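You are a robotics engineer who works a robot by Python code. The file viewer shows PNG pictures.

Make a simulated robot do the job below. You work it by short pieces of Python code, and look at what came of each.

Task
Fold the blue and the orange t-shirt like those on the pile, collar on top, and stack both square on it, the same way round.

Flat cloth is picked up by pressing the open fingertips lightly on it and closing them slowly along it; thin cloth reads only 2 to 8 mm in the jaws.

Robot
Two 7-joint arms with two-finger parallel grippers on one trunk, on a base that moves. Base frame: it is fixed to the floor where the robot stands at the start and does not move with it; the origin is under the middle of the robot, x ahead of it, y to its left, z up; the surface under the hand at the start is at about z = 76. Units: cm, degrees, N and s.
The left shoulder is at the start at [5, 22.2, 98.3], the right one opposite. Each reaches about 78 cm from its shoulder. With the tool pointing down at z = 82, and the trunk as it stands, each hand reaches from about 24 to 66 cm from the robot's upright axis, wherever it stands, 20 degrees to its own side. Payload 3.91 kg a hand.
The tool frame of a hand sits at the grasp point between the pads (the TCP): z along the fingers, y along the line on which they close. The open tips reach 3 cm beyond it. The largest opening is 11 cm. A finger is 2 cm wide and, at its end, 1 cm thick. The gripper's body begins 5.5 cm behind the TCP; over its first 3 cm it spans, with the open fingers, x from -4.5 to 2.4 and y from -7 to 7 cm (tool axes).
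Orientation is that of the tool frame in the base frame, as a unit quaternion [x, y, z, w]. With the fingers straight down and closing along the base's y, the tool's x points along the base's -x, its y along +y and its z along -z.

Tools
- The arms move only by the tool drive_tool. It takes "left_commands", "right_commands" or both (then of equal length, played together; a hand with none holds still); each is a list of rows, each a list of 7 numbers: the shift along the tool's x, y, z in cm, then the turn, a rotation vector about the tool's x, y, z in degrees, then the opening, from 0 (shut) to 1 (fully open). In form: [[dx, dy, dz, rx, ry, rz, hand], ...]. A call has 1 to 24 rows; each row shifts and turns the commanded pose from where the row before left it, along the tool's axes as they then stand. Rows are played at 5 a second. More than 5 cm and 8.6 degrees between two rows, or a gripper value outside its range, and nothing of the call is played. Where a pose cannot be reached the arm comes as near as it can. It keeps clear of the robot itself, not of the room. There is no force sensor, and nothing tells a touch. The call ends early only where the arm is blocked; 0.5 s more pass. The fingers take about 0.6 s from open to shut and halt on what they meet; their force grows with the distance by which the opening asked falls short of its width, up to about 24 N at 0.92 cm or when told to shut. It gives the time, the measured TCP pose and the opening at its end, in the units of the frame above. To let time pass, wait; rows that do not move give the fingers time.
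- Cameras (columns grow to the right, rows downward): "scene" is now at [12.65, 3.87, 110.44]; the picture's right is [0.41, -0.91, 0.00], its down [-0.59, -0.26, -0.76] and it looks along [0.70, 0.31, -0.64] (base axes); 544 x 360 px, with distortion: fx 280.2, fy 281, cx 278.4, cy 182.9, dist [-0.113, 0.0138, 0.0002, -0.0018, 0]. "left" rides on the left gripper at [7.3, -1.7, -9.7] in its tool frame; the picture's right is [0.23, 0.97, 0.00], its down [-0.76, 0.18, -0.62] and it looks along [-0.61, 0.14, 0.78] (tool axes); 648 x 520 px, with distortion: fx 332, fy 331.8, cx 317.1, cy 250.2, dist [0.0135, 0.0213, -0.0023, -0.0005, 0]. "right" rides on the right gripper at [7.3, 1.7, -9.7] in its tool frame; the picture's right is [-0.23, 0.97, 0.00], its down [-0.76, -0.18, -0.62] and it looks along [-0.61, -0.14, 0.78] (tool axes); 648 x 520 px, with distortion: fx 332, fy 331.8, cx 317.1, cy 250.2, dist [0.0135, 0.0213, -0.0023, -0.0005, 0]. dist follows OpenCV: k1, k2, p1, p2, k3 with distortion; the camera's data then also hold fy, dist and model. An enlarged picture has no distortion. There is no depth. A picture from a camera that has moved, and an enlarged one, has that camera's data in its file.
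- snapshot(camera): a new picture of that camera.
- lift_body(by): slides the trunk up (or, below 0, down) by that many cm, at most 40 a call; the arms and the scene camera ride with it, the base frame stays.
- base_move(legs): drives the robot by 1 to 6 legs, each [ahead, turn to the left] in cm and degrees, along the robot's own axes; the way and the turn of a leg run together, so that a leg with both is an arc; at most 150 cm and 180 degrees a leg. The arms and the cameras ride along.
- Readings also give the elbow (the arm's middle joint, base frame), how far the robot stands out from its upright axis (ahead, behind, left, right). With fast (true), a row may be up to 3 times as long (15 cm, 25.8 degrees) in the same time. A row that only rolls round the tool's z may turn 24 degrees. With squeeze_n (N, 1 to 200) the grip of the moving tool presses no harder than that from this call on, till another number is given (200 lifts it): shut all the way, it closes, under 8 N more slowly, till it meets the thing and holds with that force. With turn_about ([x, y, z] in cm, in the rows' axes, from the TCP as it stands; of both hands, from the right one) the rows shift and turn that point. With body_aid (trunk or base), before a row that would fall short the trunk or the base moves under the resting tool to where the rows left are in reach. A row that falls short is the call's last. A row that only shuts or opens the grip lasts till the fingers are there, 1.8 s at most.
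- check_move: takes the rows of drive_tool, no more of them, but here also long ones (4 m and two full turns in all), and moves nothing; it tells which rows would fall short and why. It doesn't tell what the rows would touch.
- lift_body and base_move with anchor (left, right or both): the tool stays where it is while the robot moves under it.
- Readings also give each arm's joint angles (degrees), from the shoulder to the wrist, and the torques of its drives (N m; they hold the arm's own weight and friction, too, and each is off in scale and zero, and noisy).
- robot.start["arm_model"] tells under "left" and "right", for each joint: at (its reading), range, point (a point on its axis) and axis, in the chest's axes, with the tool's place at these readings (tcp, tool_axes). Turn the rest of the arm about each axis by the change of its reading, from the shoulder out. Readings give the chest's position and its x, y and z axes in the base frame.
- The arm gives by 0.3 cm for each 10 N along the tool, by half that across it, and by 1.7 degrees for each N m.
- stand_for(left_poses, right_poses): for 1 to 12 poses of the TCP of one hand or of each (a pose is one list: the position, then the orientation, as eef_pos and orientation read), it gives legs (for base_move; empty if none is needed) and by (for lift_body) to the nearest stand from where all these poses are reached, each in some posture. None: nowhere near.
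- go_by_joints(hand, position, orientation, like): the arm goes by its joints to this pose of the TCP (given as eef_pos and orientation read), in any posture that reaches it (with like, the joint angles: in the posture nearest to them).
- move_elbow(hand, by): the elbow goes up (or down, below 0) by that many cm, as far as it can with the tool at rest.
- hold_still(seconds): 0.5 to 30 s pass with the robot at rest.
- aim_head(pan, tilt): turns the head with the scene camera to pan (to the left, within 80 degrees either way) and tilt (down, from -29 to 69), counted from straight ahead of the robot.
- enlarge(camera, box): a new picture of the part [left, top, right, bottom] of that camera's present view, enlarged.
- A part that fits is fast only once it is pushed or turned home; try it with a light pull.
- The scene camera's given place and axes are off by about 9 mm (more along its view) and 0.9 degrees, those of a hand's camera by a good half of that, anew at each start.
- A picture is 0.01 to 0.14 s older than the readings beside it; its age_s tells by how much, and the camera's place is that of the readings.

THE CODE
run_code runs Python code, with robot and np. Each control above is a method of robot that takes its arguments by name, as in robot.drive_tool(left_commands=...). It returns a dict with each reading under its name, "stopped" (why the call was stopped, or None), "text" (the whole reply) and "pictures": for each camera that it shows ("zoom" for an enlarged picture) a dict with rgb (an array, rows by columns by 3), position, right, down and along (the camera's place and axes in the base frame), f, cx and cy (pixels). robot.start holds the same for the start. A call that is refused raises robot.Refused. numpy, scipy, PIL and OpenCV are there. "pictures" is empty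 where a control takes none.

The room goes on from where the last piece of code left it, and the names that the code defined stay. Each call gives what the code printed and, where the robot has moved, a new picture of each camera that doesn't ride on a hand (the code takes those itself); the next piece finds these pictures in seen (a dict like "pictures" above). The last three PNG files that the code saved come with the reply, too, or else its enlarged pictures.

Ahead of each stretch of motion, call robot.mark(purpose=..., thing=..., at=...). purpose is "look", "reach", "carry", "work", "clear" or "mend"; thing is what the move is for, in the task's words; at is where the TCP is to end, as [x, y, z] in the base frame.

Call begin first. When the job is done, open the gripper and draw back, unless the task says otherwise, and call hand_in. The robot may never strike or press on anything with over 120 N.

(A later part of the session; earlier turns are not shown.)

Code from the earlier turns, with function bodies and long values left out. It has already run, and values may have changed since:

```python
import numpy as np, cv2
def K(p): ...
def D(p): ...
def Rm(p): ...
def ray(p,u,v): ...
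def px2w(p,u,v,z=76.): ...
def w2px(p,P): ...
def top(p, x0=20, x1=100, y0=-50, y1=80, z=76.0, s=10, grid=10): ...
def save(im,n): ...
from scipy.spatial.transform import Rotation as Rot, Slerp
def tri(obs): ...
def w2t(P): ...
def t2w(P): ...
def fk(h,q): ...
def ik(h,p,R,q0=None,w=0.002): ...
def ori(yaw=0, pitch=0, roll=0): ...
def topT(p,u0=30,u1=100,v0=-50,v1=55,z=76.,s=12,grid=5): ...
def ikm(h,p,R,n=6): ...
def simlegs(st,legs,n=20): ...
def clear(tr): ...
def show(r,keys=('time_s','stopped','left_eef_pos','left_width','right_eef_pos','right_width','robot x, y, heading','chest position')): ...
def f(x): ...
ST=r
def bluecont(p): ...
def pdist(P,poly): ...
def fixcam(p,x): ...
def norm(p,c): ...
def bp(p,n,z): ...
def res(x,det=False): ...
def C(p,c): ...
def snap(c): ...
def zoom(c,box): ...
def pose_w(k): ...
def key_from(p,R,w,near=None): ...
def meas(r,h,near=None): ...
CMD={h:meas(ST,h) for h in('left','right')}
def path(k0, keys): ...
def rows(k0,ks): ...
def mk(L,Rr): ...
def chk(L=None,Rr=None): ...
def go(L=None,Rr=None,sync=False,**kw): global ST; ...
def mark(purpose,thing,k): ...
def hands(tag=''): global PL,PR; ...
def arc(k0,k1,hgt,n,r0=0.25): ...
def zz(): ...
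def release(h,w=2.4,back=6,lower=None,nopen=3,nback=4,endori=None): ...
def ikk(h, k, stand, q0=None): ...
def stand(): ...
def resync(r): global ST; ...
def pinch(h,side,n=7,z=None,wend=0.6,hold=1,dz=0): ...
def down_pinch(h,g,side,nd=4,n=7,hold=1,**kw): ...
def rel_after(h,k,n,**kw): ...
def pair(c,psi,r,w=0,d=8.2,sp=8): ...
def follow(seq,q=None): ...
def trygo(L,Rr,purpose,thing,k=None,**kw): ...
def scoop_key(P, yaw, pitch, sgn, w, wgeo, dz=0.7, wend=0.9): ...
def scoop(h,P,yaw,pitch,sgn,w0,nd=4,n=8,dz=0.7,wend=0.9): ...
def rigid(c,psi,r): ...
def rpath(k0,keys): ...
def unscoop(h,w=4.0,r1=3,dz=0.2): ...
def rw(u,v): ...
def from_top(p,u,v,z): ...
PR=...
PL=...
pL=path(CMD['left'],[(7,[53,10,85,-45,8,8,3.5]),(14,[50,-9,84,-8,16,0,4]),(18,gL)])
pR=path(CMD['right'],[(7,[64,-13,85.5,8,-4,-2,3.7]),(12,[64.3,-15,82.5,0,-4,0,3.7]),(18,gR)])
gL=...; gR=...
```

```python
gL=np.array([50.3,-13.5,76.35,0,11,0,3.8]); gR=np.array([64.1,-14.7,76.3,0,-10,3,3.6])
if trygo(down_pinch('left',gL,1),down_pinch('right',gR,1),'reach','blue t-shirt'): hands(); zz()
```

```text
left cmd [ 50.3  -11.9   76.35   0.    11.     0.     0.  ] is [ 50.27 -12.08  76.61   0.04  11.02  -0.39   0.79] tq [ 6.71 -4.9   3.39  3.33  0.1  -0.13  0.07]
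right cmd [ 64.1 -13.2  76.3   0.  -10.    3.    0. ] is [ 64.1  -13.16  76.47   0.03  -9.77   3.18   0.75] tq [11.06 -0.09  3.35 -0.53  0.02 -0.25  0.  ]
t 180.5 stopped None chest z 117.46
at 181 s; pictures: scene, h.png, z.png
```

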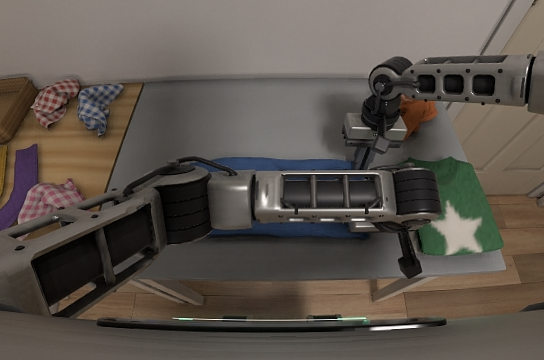

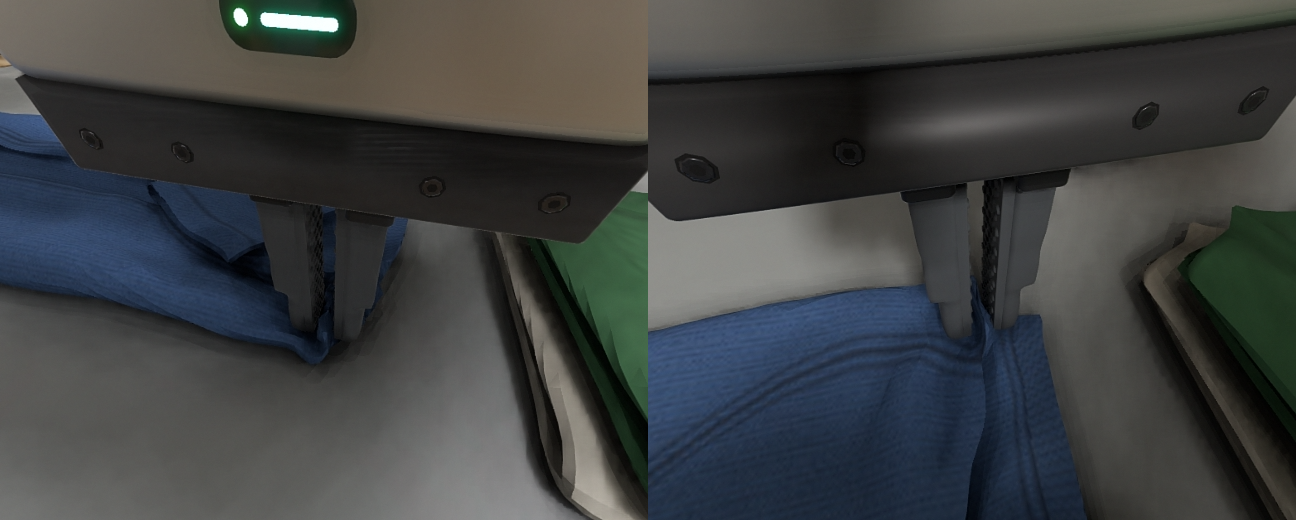

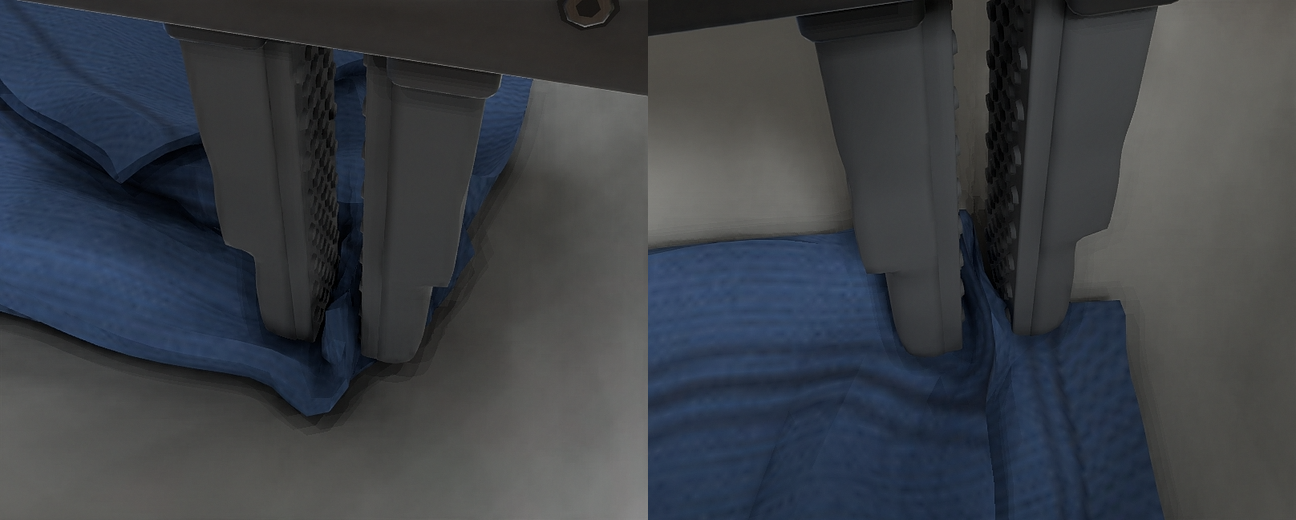

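```python
pL=path(CMD['left'],[(4,[50.2,-11.8,82,0,11,0,0]),(11,[50.1,-12.3,95,0,11,0,0])]); pR=path(CMD['right'],[(4,[64.2,-13,82,0,-10,0,0]),(11,[64.3,-13.4,95,0,-10,0,0])])
if trygo(pL,pR,'work','blue t-shirt',k=[50.2,9,78.5,0,11,-30,0]):
    hands(); s=snap('scene'); save(topT(s,42,84,-22,32,z=76.6,s=22,grid=2),'ts.png')
```

```text
left cmd [ 50.1 -12.3  95.    0.   11.    0.    0. ] is [ 50.07 -12.53  95.19   0.06  11.04  -0.17   0.38] tq [ 8.8  -2.14  6.15  1.31 -0.21  0.14  0.05]
right cmd [ 64.3 -13.4  95.    0.  -10.    0.    0. ] is [ 64.35 -13.39  95.13   0.05  -9.88   0.19   0.65] tq [12.03 -0.76  5.11 -1.27  0.03 -0.03  0.02]
t 183.2 stopped None chest z 117.48
at 183 s; pictures: scene, h.png, ts.png
```

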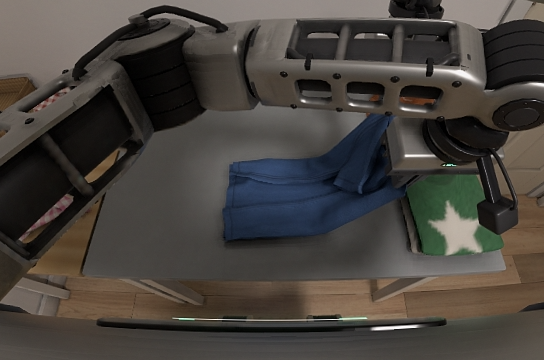

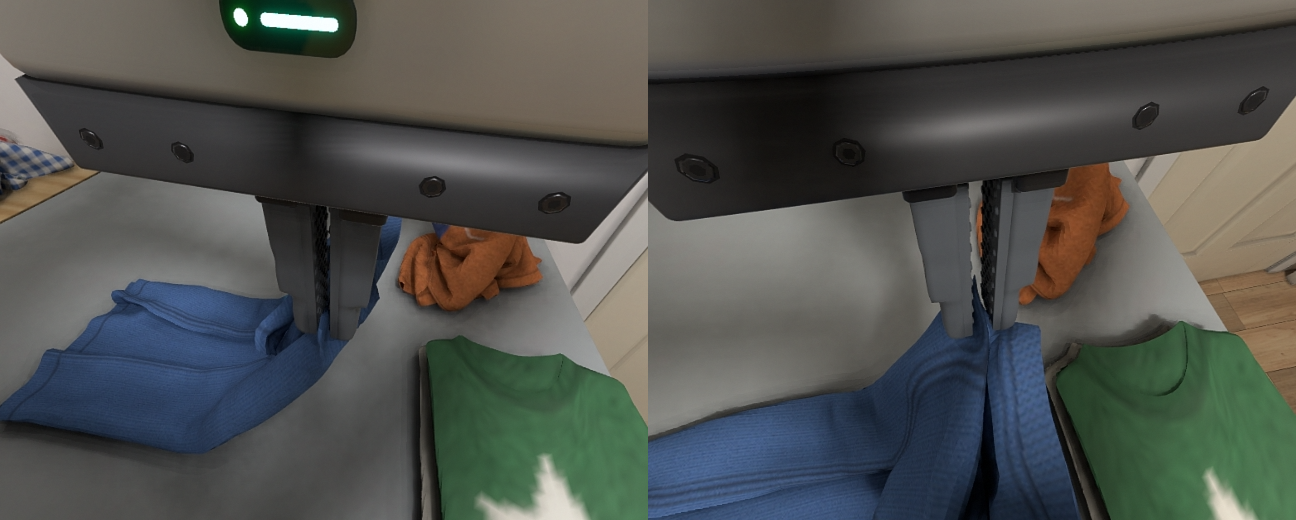

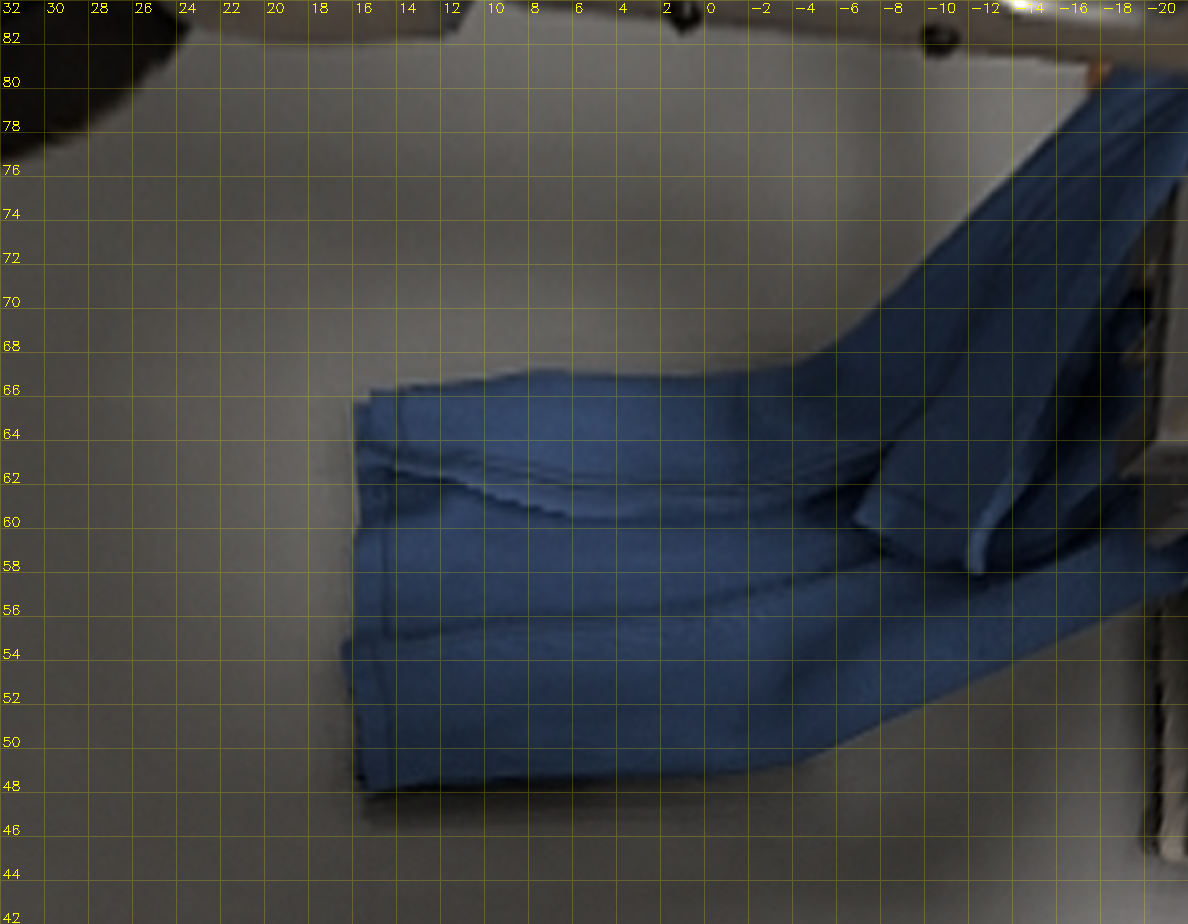

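```python
s0=stand(); print(s0)
for vh in [15.8,12,9,6]:
  for zc in [117.5,108]:
    st_=np.r_[s0[:3],zc]; o=[]
    for h,k in [('right',[64.2,vh-2.6,78.4,0,-3,-30]),('right',[64.3,vh-3.8,76.6,0,-6,-22]),('left',[50.2,vh-2.6,78.4,0,18,-30]),('left',[50.2,vh-3.8,76.6,0,15,-22])]:
        q,e=ikk(h,k,st_); o.append((round(e,1),q[[1,3]].round(0)))
    print(vh,zc,o)
```

```text
[ 20.06   4.97  -0.21 117.48]
15.8 117.5 [(np.float64(3.4), array([-23.,  38.])), (np.float64(1.7), array([-23.,  32.])), (np.float64(0.0), array([ 56., 131.])), (np.float64(0.0), array([ 47., 127.]))]
15.8 108 [(np.float64(2.2), array([-23.,  43.])), (np.float64(0.2), array([-23.,  37.])), (np.float64(0.0), array([ 61., 144.])), (np.float64(0.0), array([ 50., 140.]))]
12 117.5 [(np.float64(1.2), array([-23.,  34.])), (np.float64(0.0), array([-23.,  32.])), (np.float64(0.0), array([ 48., 129.])), (np.float64(0.0), array([ 39., 125.]))]
12 108 [(np.float64(0.0), array([-23.,  41.])), (np.float64(0.0), array([-16.,  50.])), (np.float64(0.0), array([ 50., 142.])), (np.float64(0.0), array([ 41., 137.]))]
9 117.5 [(np.float64(0.0), array([-23.,  37.])), (np.float64(0.0), array([-15.,  45.])), (np.float64(0.0), array([ 41., 127.])), (np.float64(0.0), array([ 33., 122.]))]
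9 108 [(np.float64(0.0), array([-18.,  53.])), (np.float64(0.0), array([-10.,  59.])), (np.float64(0.0), array([ 42., 140.])), (np.float64(0.0), array([ 33., 134.]))]
6 117.5 [(np.float64(0.0), array([-16.,  48.])), (np.float64(0.0), array([-9., 54.])), (np.float64(0.0), array([ 35., 124.])), (np.float64(0.0), array([ 26., 119.]))]
6 108 [(np.float64(0.0), array([-12.,  61.])), (np.float64(0.0), array([-4., 66.])), (np.float64(0.0), array([ 35., 137.])), (np.float64(0.0), array([ 27., 130.]))]
at 183 s; pictures: none, as the robot has not moved
```

```python
pL=path(CMD['left'],[(5,[50.1,-13.2,101.5,0,11,0,0]),(11,[50.1,-13,93,0,11,0,0])]); pR=path(CMD['right'],[(5,[64.3,-14.0,101.5,0,-10,0,0]),(11,[64.3,-13.8,93,0,-10,0,0])])
if trygo(pL,pR,'work','blue t-shirt',k=[50.2,7,78.5,0,11,-30,0]):
    hands(); s=snap('scene'); save(topT(s,42,84,-22,32,z=76.6,s=22,grid=2),'ts.png')
```

```text
left cmd [ 50.1 -13.   93.    0.   11.    0.    0. ] is [ 50.07 -13.07  93.14   0.06  11.04  -0.17   0.38] tq [ 9.72 -0.73  6.91  0.09 -0.11  0.01  0.06]
right cmd [ 64.3 -13.8  93.    0.  -10.    0.    0. ] is [ 64.44 -13.66  93.2    0.05  -9.88   0.19   0.65] tq [12.84 -1.27  5.41 -1.47  0.19  0.11 -0.01]
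t 186.5 stopped None chest z 117.47
at 187 s; pictures: scene, h.png, ts.png
```

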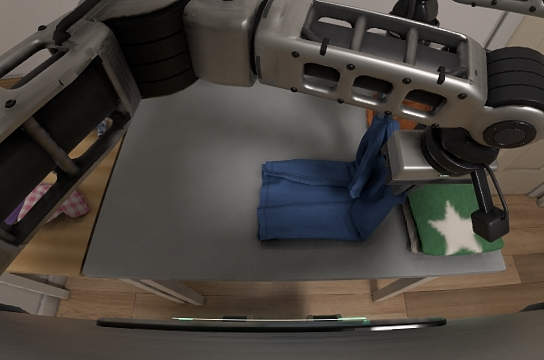

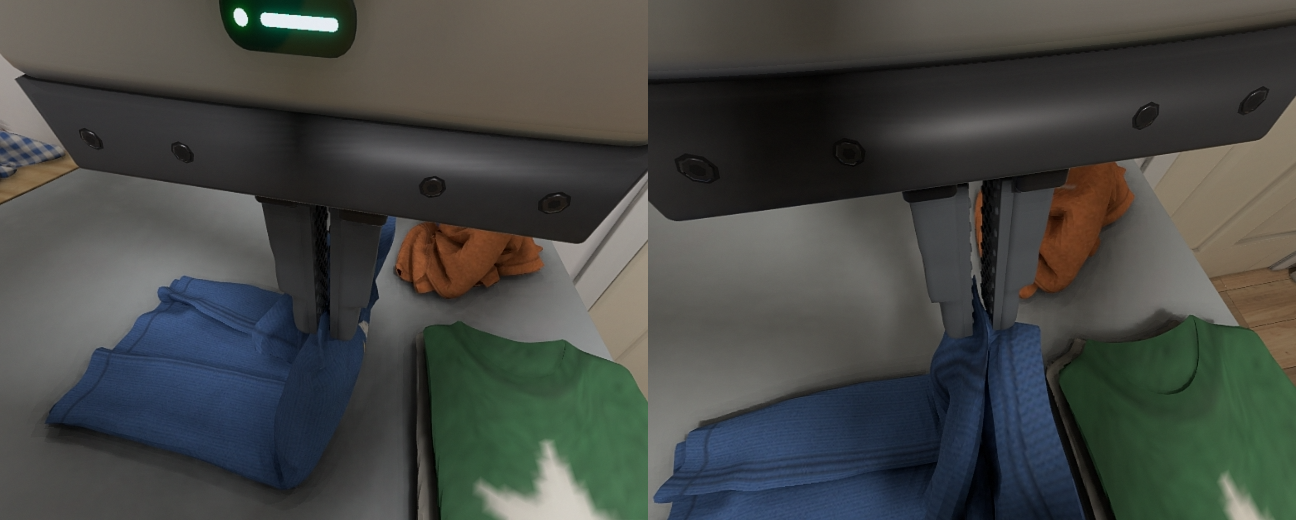

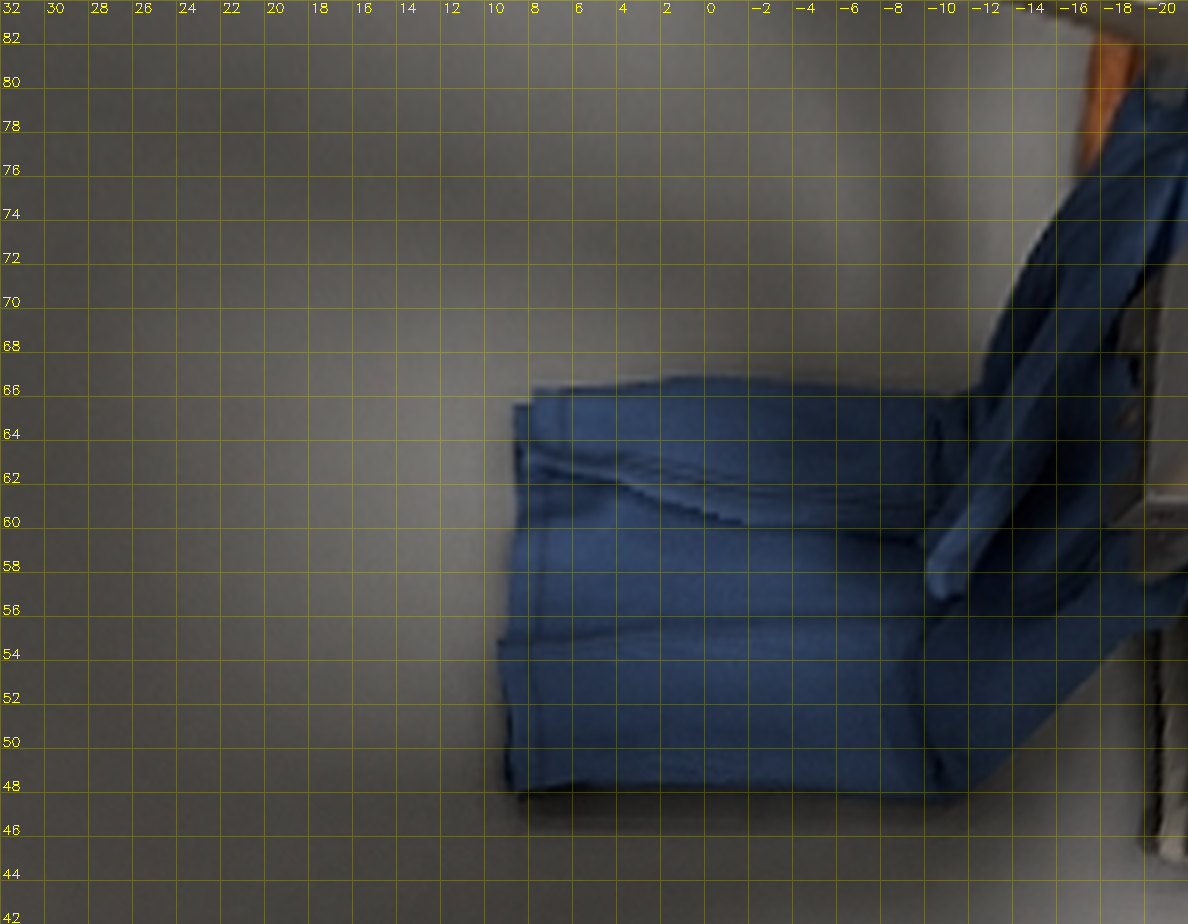

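```python
eL=np.array([49.9,6.2,78.5,0,17,-32,0]); eR=np.array([64.2,6.0,78.5,0,-4,-32,0])
pL=path(CMD['left'],[(5,[50.0,-5,91.5,0,14,-8,0]),(10,[49.9,2.5,85.5,0,16,-21,0]),(15,eL)]); pR=path(CMD['right'],[(5,[64.3,-5.5,91.5,0,-7,-8,0]),(10,[64.2,2.2,85.5,0,-5,-21,0]),(15,eR)])
if trygo(pL,pR,'work','blue t-shirt'):
    hands(); s=snap('scene'); save(topT(s,42,74,-22,16,z=77.4,s=22,grid=2),'ts.png')
```

```text
left cmd [ 49.9   6.2  78.5   0.   17.  -32.    0. ] is [ 49.84   6.13  78.71   0.05  16.91 -32.26   0.38] tq [ 8.15  0.61  4.3   4.13 -0.24  0.5   0.04]
right cmd [ 64.2   6.   78.5   0.   -4.  -32.    0. ] is [ 64.26   6.12  78.57  -0.21  -3.77 -31.87   0.63] tq [12.47 -2.33  1.49 -1.   -0.18  0.38  0.06]
t 190.1 stopped None chest z 117.46
at 190 s; pictures: scene, h.png, ts.png
```

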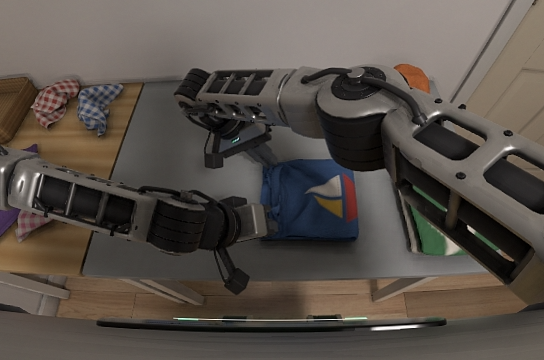

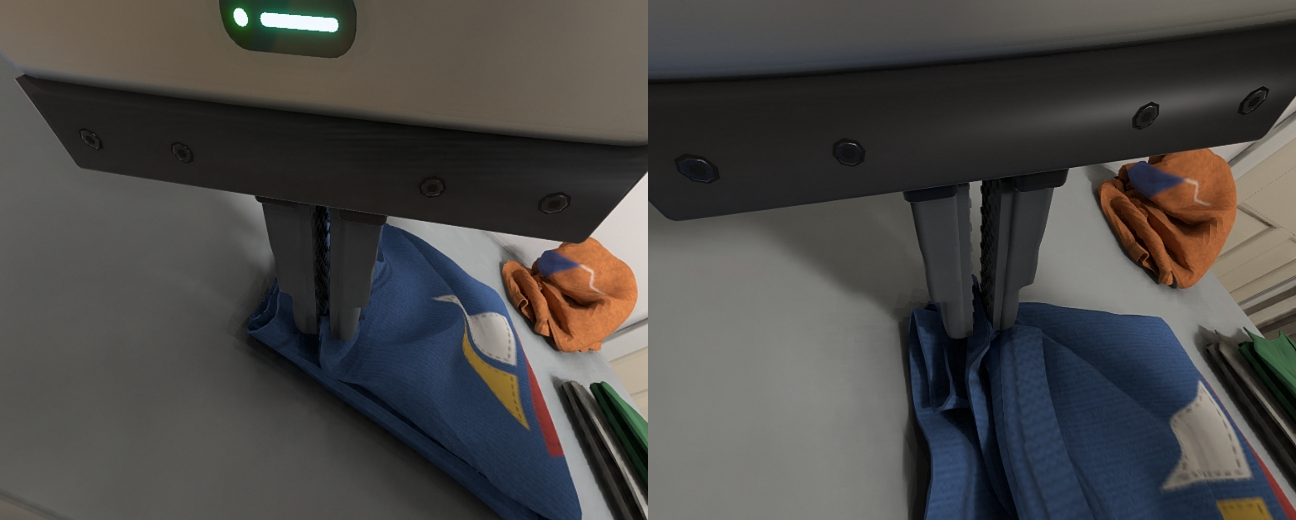

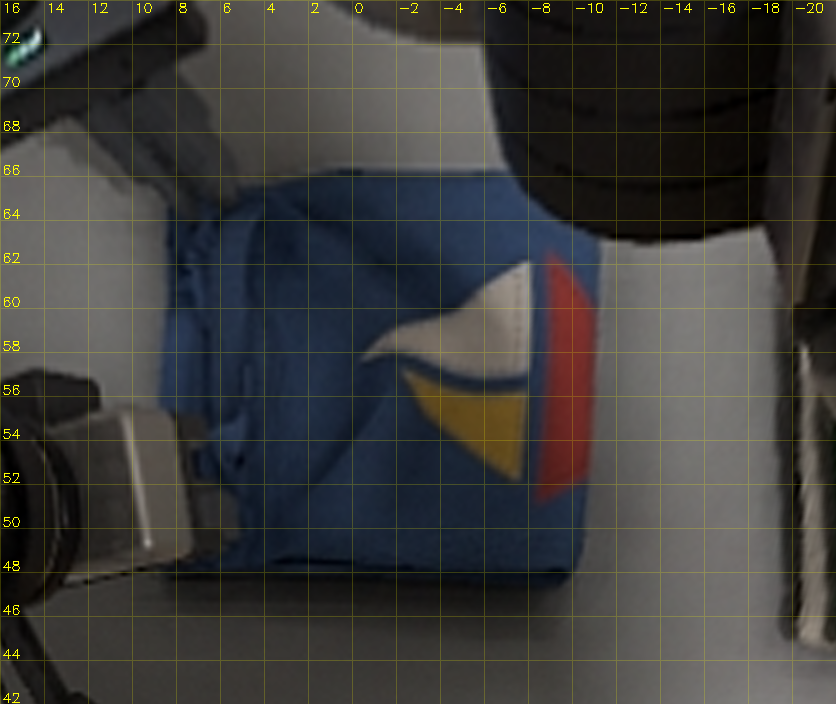

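```python
pL=path(CMD['left'],release('left',back=6.5,nback=5,endori=[0,14,-12])); pR=path(CMD['right'],release('right',back=6.5,nback=5,endori=[0,-6,-12]))
if trygo(pL,pR,'clear','blue t-shirt'):
    hands(); zz(); z=zoom('scene',[230,130,400,260]); save(topT(z,42,74,-18,16,z=77.4,s=26,grid=2),'ts.png')
```

```text
left cmd [ 48.     8.82  84.2    0.    14.   -12.     2.4 ] is [ 47.92   8.66  84.22   0.17  13.88 -12.23   2.39] tq [ 8.46  0.1   4.95  2.75 -0.32  0.17  0.05]
right cmd [ 64.65   8.76  84.42   0.    -6.   -12.     2.4 ] is [ 64.67   8.77  84.45   0.03  -5.82 -12.36   2.42] tq [12.61 -1.81  3.74 -0.23  0.01  0.1  -0.02]
t 192.9 stopped None chest z 117.43
at 193 s; pictures: scene, h.png, z.png, ts.png
```

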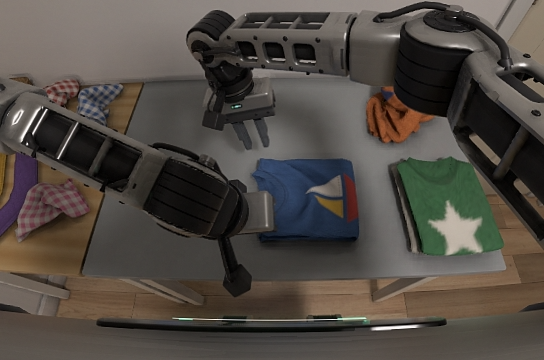

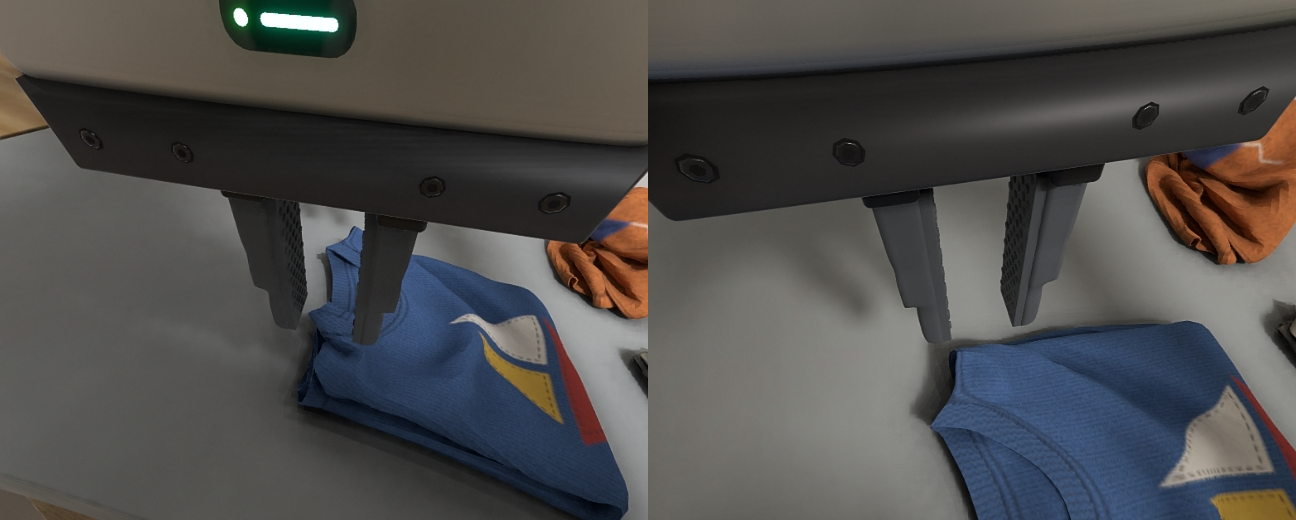

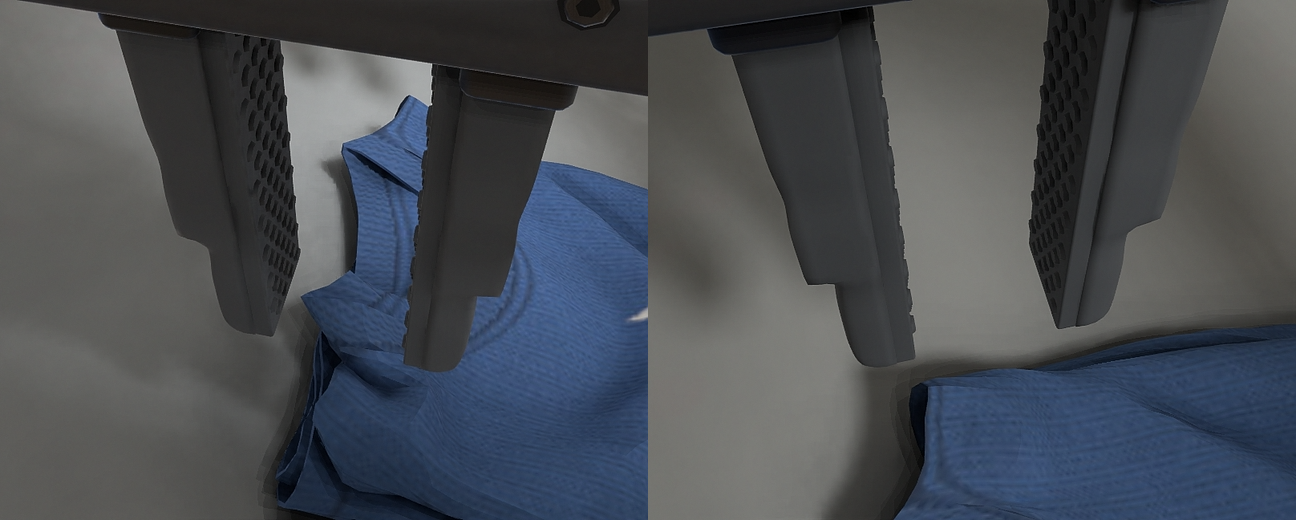

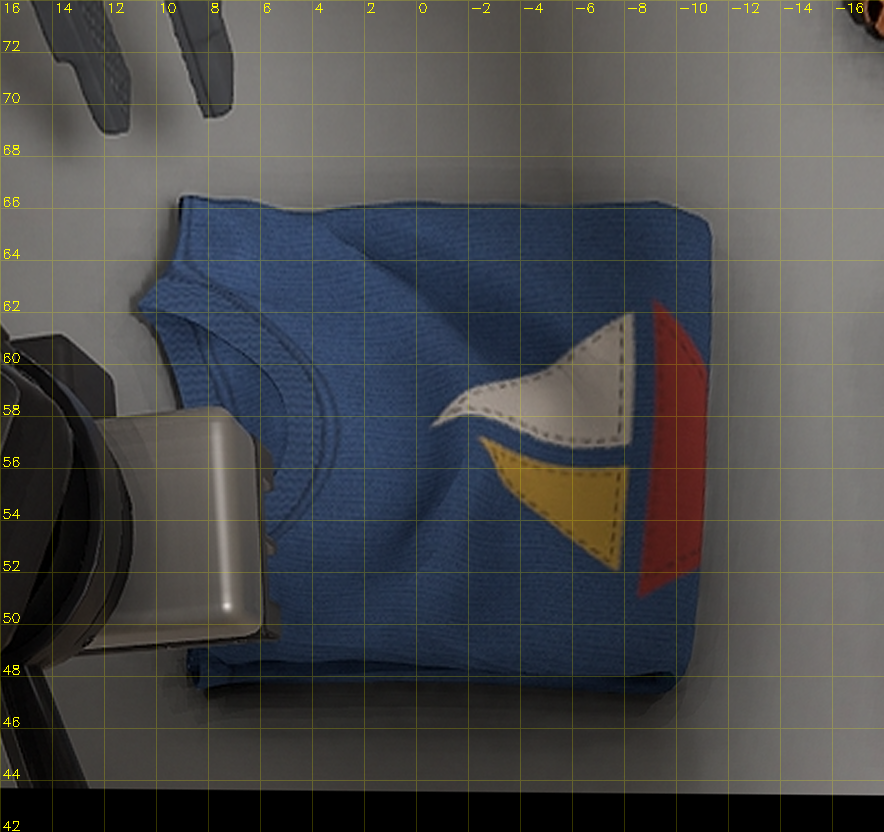

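```python
pL=scoop('left',[50.0,4.8,76.9],0,13,-1,4.6,nd=6); pR=scoop('right',[64.3,4.9,76.82],0,-8,-1,4.6,nd=6)
if trygo(pL,pR,'reach','blue t-shirt'): hands(); zz()
```

```text
left cmd [ 50.     5.21  76.73   0.    13.   -22.89   0.  ] is [ 49.83   5.01  76.87  -0.12  12.93 -22.98   0.68] tq [ 8.71 -0.49  4.89  3.54 -0.27  0.33  0.07]
right cmd [ 64.3    5.31  76.64   0.    -8.   -22.89   0.  ] is [ 64.22   5.32  76.89  -0.03  -7.99 -22.82   0.54] tq [11.93 -1.92  2.02 -0.54 -0.03  0.07  0.01]
t 196.8 stopped None chest z 117.28
at 197 s; pictures: scene, h.png, z.png
```

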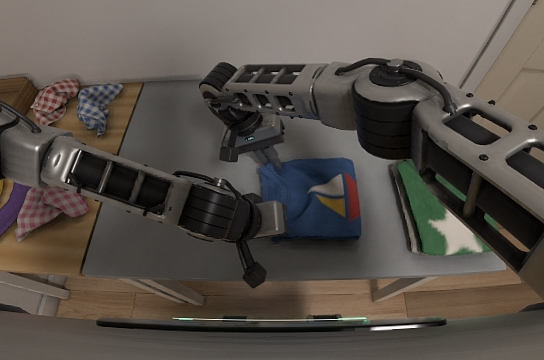

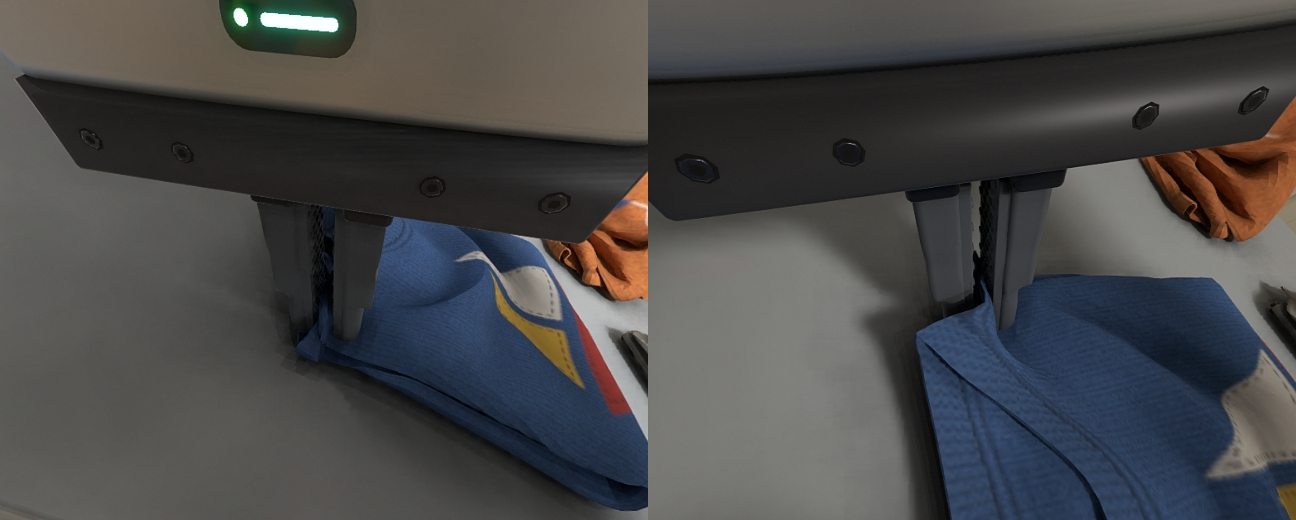

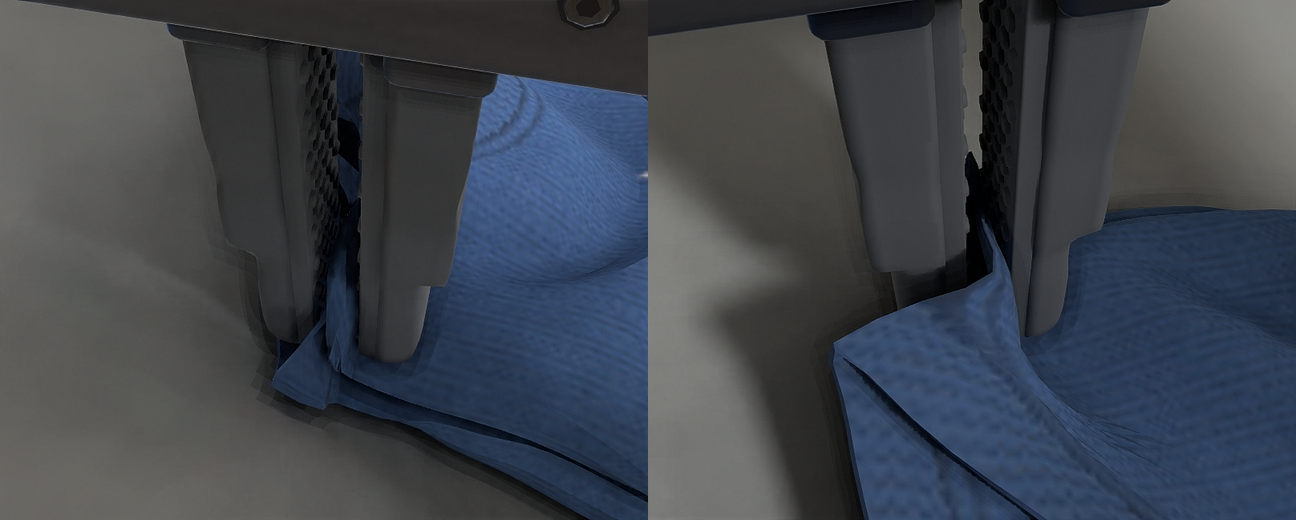

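```python
G0={h:CMD[h].copy() for h in CMD}; c0=(G0['left'][:3]+G0['right'][:3])/2
pL,pR,PK=rpath([*c0,0,-22.89],[(5,[c0[0],3.2,83,0,-12])])
if trygo(pL,pR,'carry','blue t-shirt',k=[61,-22.5,81.5,-90,13,-20,0]): hands(); zz()
```

```text
left cmd [ 50.     3.15  83.04   0.    13.   -12.     0.  ] is [ 49.83   3.03  83.23  -0.05  12.99 -11.89   0.65] tq [ 9.5  -0.7   6.04  2.35 -0.29  0.03  0.09]
right cmd [ 64.3    3.25  82.96   0.    -8.   -12.     0.  ] is [ 64.33   3.35  83.06  -0.01  -7.75 -11.98   0.49] tq [13.38 -1.83  4.46 -0.14  0.17  0.25  0.04]
t 198.2 stopped None chest z 117.38
at 198 s; pictures: scene, h.png, z.png
```

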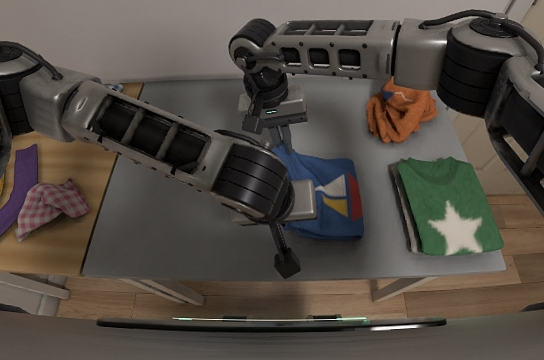

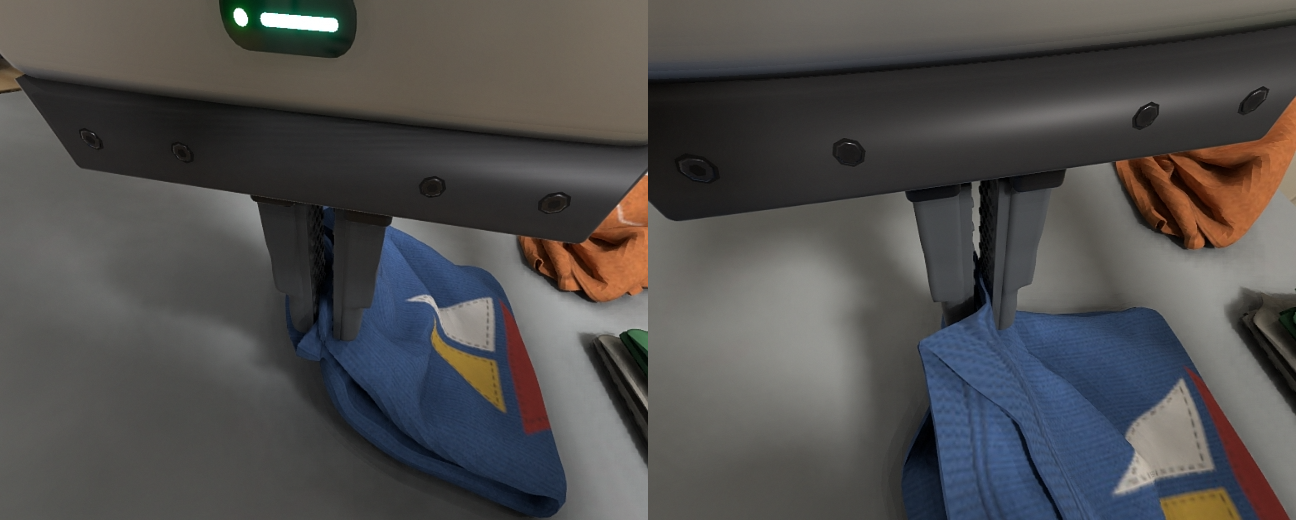

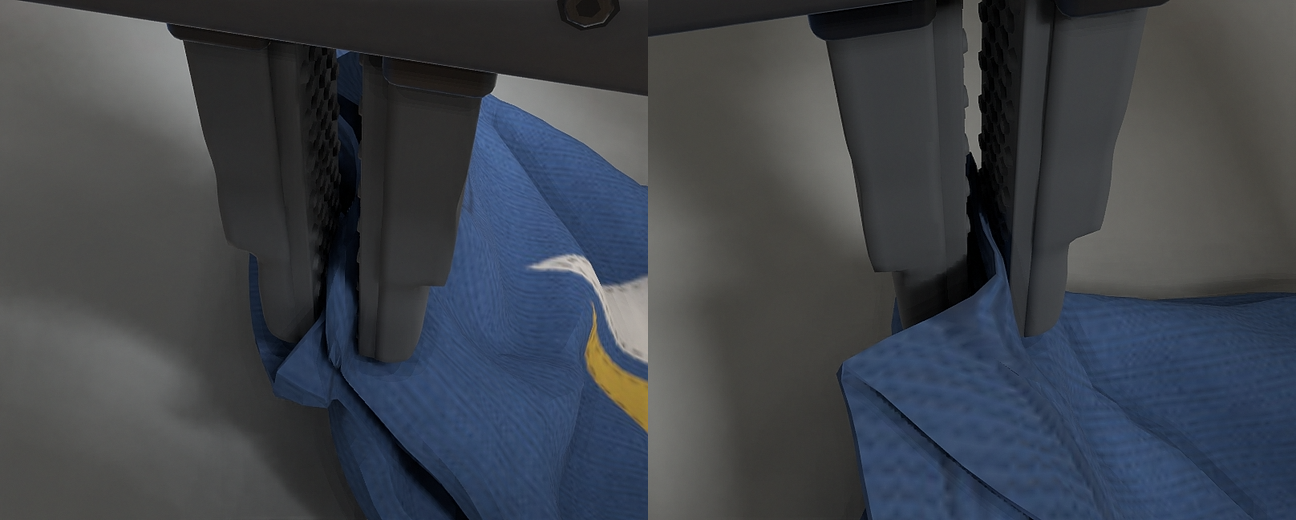

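```python
z=zoom('scene',[240,120,340,190]); save(cv2.resize(z['rgb'],None,fx=1.8,fy=1.8,interpolation=cv2.INTER_CUBIC),'z1.png')
zr=zoom('right',[250,0,520,260]); im=np.clip(zr['rgb'][::-1,::-1].astype(float)*1.6,0,255).astype(np.uint8); save(cv2.resize(im,None,fx=1.5,fy=1.5,interpolation=cv2.INTER_CUBIC),'z2.png')
```

```text
at 198 s; pictures: z1.png, z2.png
```

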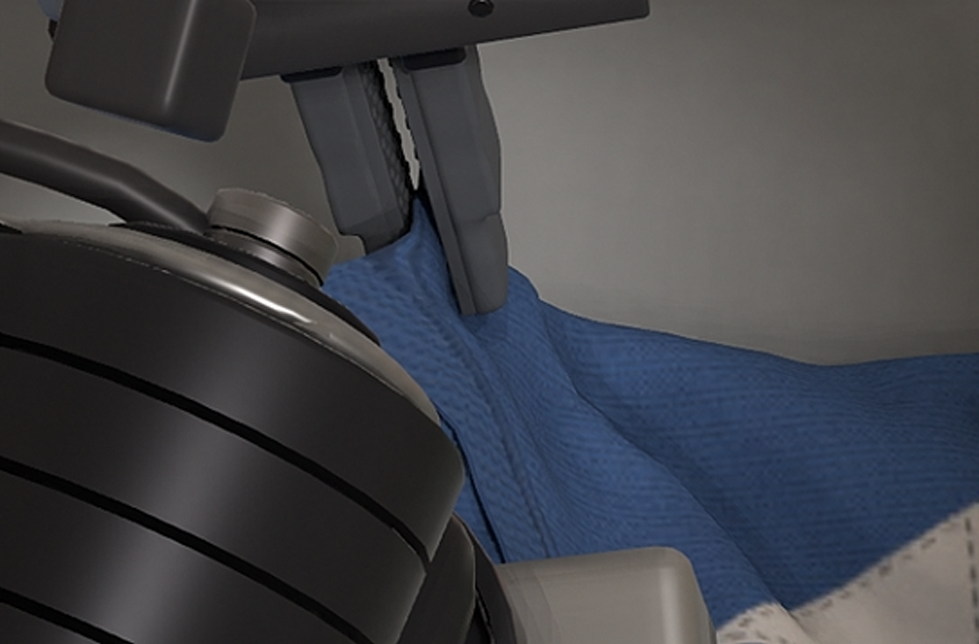

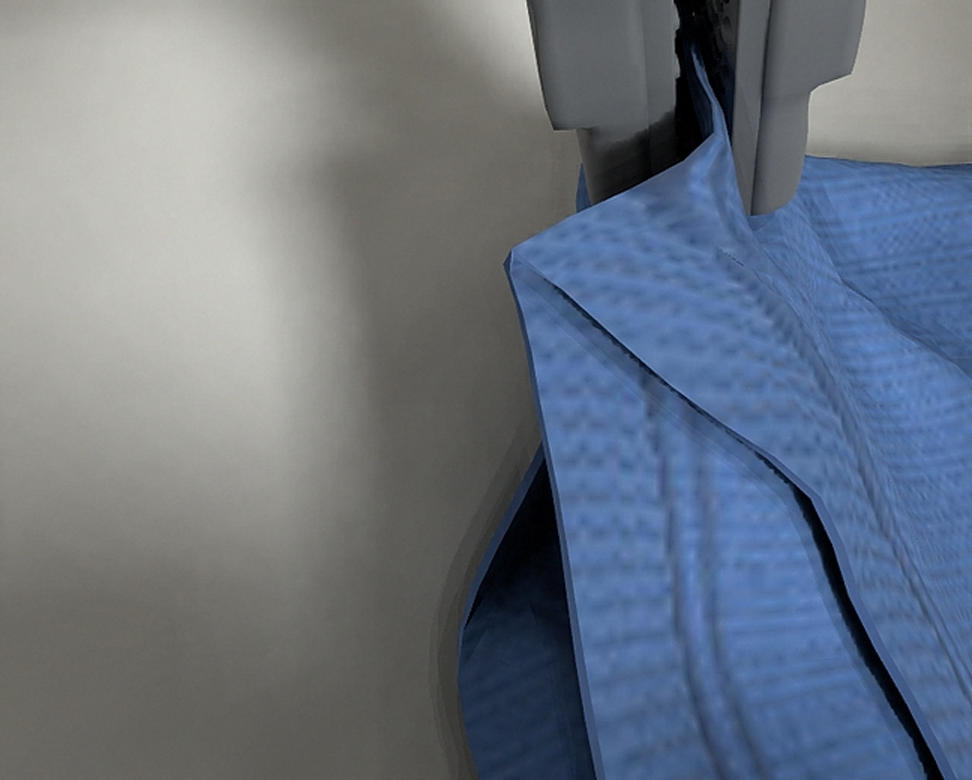

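```python
st0=stand(); hd=-24.0
tgt=np.array([45.5,-29.8,99.5]); Rb=Rot.from_euler('z',st0[2]-hd,degrees=True).as_matrix()
c=Rb@(tgt-[st0[0],st0[1],0])+[st0[0],st0[1],0]; print(c)
pL,pR,PK2=rpath(PK,[(6,[57,-2,96,-8,-6]),(12,[57.5,-8.5,99.5,-38,-6]),(18,[*c,-90+st0[2]-hd,-6])])
if trygo(pL,pR,'carry','blue t-shirt',k=[60.3,-22.6,81,-90,13,-15,0]):
    resync(robot.base_move(legs=[[0,round(hd-st0[2],1)]])); hands()
```

```text
[ 57.32 -16.57  99.5 ]
left cmd [ 54.39 -10.04  99.54 -66.21  13.    -6.     0.  ] is [ 54.21 -10.2   99.69 -66.23  13.16  -6.32   0.65] tq [11.33  0.6   7.07 -0.25 -0.12  0.43  0.07]
right cmd [ 60.25 -23.09  99.46 -66.21  -8.    -6.     0.  ] is [ 60.24 -23.04  99.38 -66.    -8.12  -5.74   0.49] tq [ 9.74 -0.33  5.23 -0.77  0.16  0.1   0.02]
t 202.4 stopped None chest z 117.22
None t 204.2 stand [ 19.92   5.   -23.8  117.22] {'left': array([ 45.53, -22.57,  99.64, -89.63,  13.12,  -6.38,   0.  ]), 'right': array([ 45.69, -36.86,  99.53, -90.01,  -8.02,  -5.82,   0.  ])}
at 205 s; pictures: scene, h.png
```

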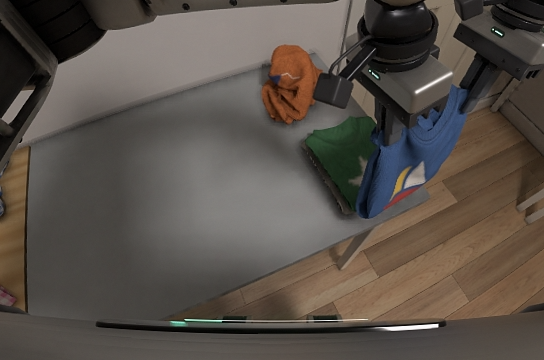

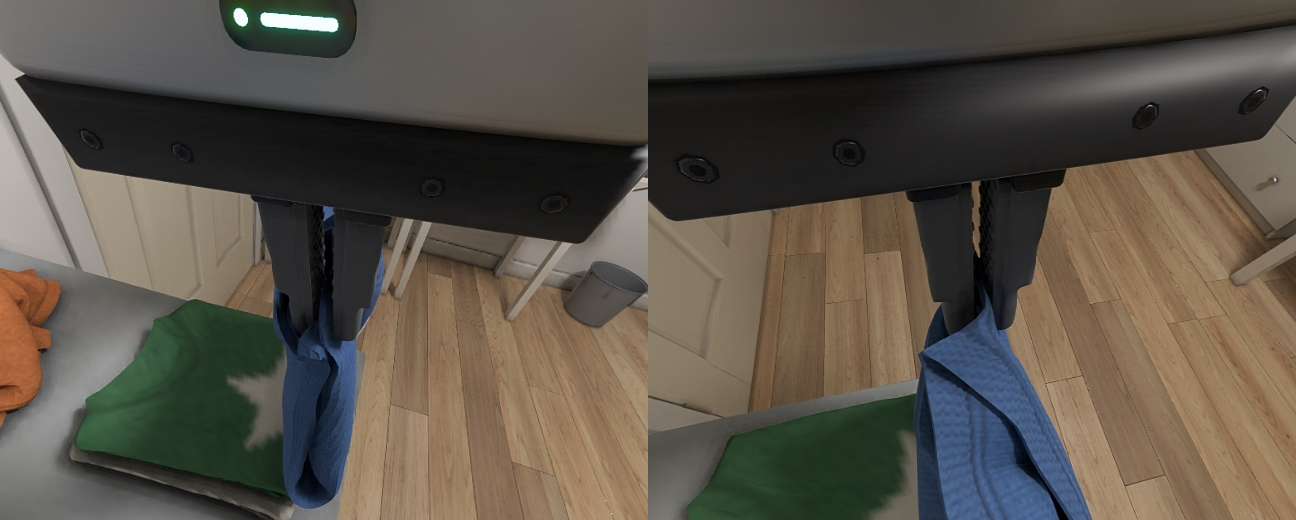

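```python
z=zoom('scene',[280,90,480,240])
save(np.hstack([topT(z,40,70,-44,-16,z=79.4,s=22,grid=2),topT(PL,40,70,-44,-16,z=79.4,s=22,grid=2)]),'t.png')
Xb,e=tri([(PL,*rw(312,505)),(C(seen['scene'],'scene'),366,218)]); print(w2t(Xb),e)
```

```text
[ 42.85 -23.24  76.7 ] [0.92, 0.92]
at 208 s; pictures: t.png
```

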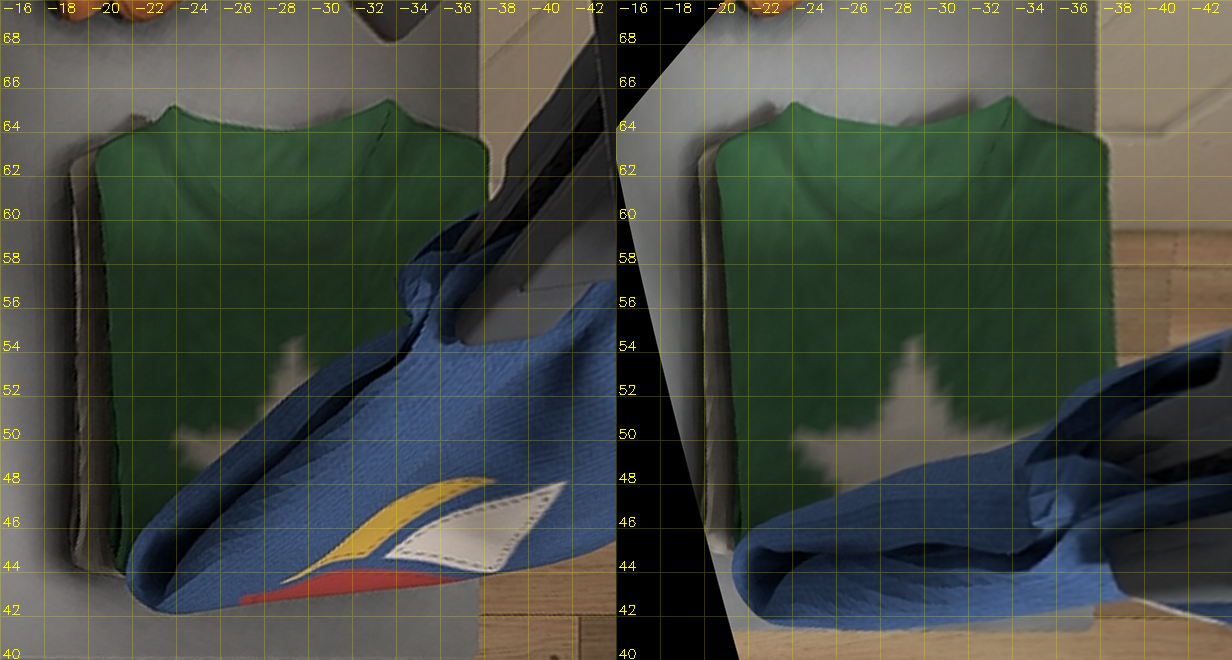

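```python
G0={h:CMD[h].copy() for h in CMD}; c0=(G0['left'][:3]+G0['right'][:3])/2
G0['left'][3:5]=[-90,13]; G0['right'][3:5]=[-90,-8]
pL,pR,PK=rpath([*c0,0,-6],[(4,[47.3,-29.7,95.5,0,-8]),(9,[52.3,-29.7,89.8,0,-11]),(13,[57,-29.6,84.5,0,-13]),(18,[60.2,-29.5,81.1,0,-14])])
if trygo(pL,pR,'carry','blue t-shirt'):
    hands(); z=zoom('scene',[280,90,480,240]); save(np.hstack([topT(z,40,70,-44,-16,z=80.6,s=22,grid=2),topT(PL,40,70,-44,-16,z=80.6,s=22,grid=2)]),'t.png')
```

```text
left cmd [ 60.12 -22.35  81.15 -90.    13.   -14.     0.  ] is [ 59.92 -22.45  81.32 -90.12  12.97 -14.02   0.71] tq [13.05 -1.25  4.74  0.81 -0.21  0.29  0.06]
right cmd [ 60.28 -36.65  81.05 -90.    -8.   -14.     0.  ] is [ 60.1  -36.68  81.17 -89.77  -8.02 -14.24   0.52] tq [13.88 -0.88  2.39 -0.05  0.26 -0.57  0.02]
t 211.6 stopped None chest z 117.37
at 213 s; pictures: scene, h.png, t.png
```

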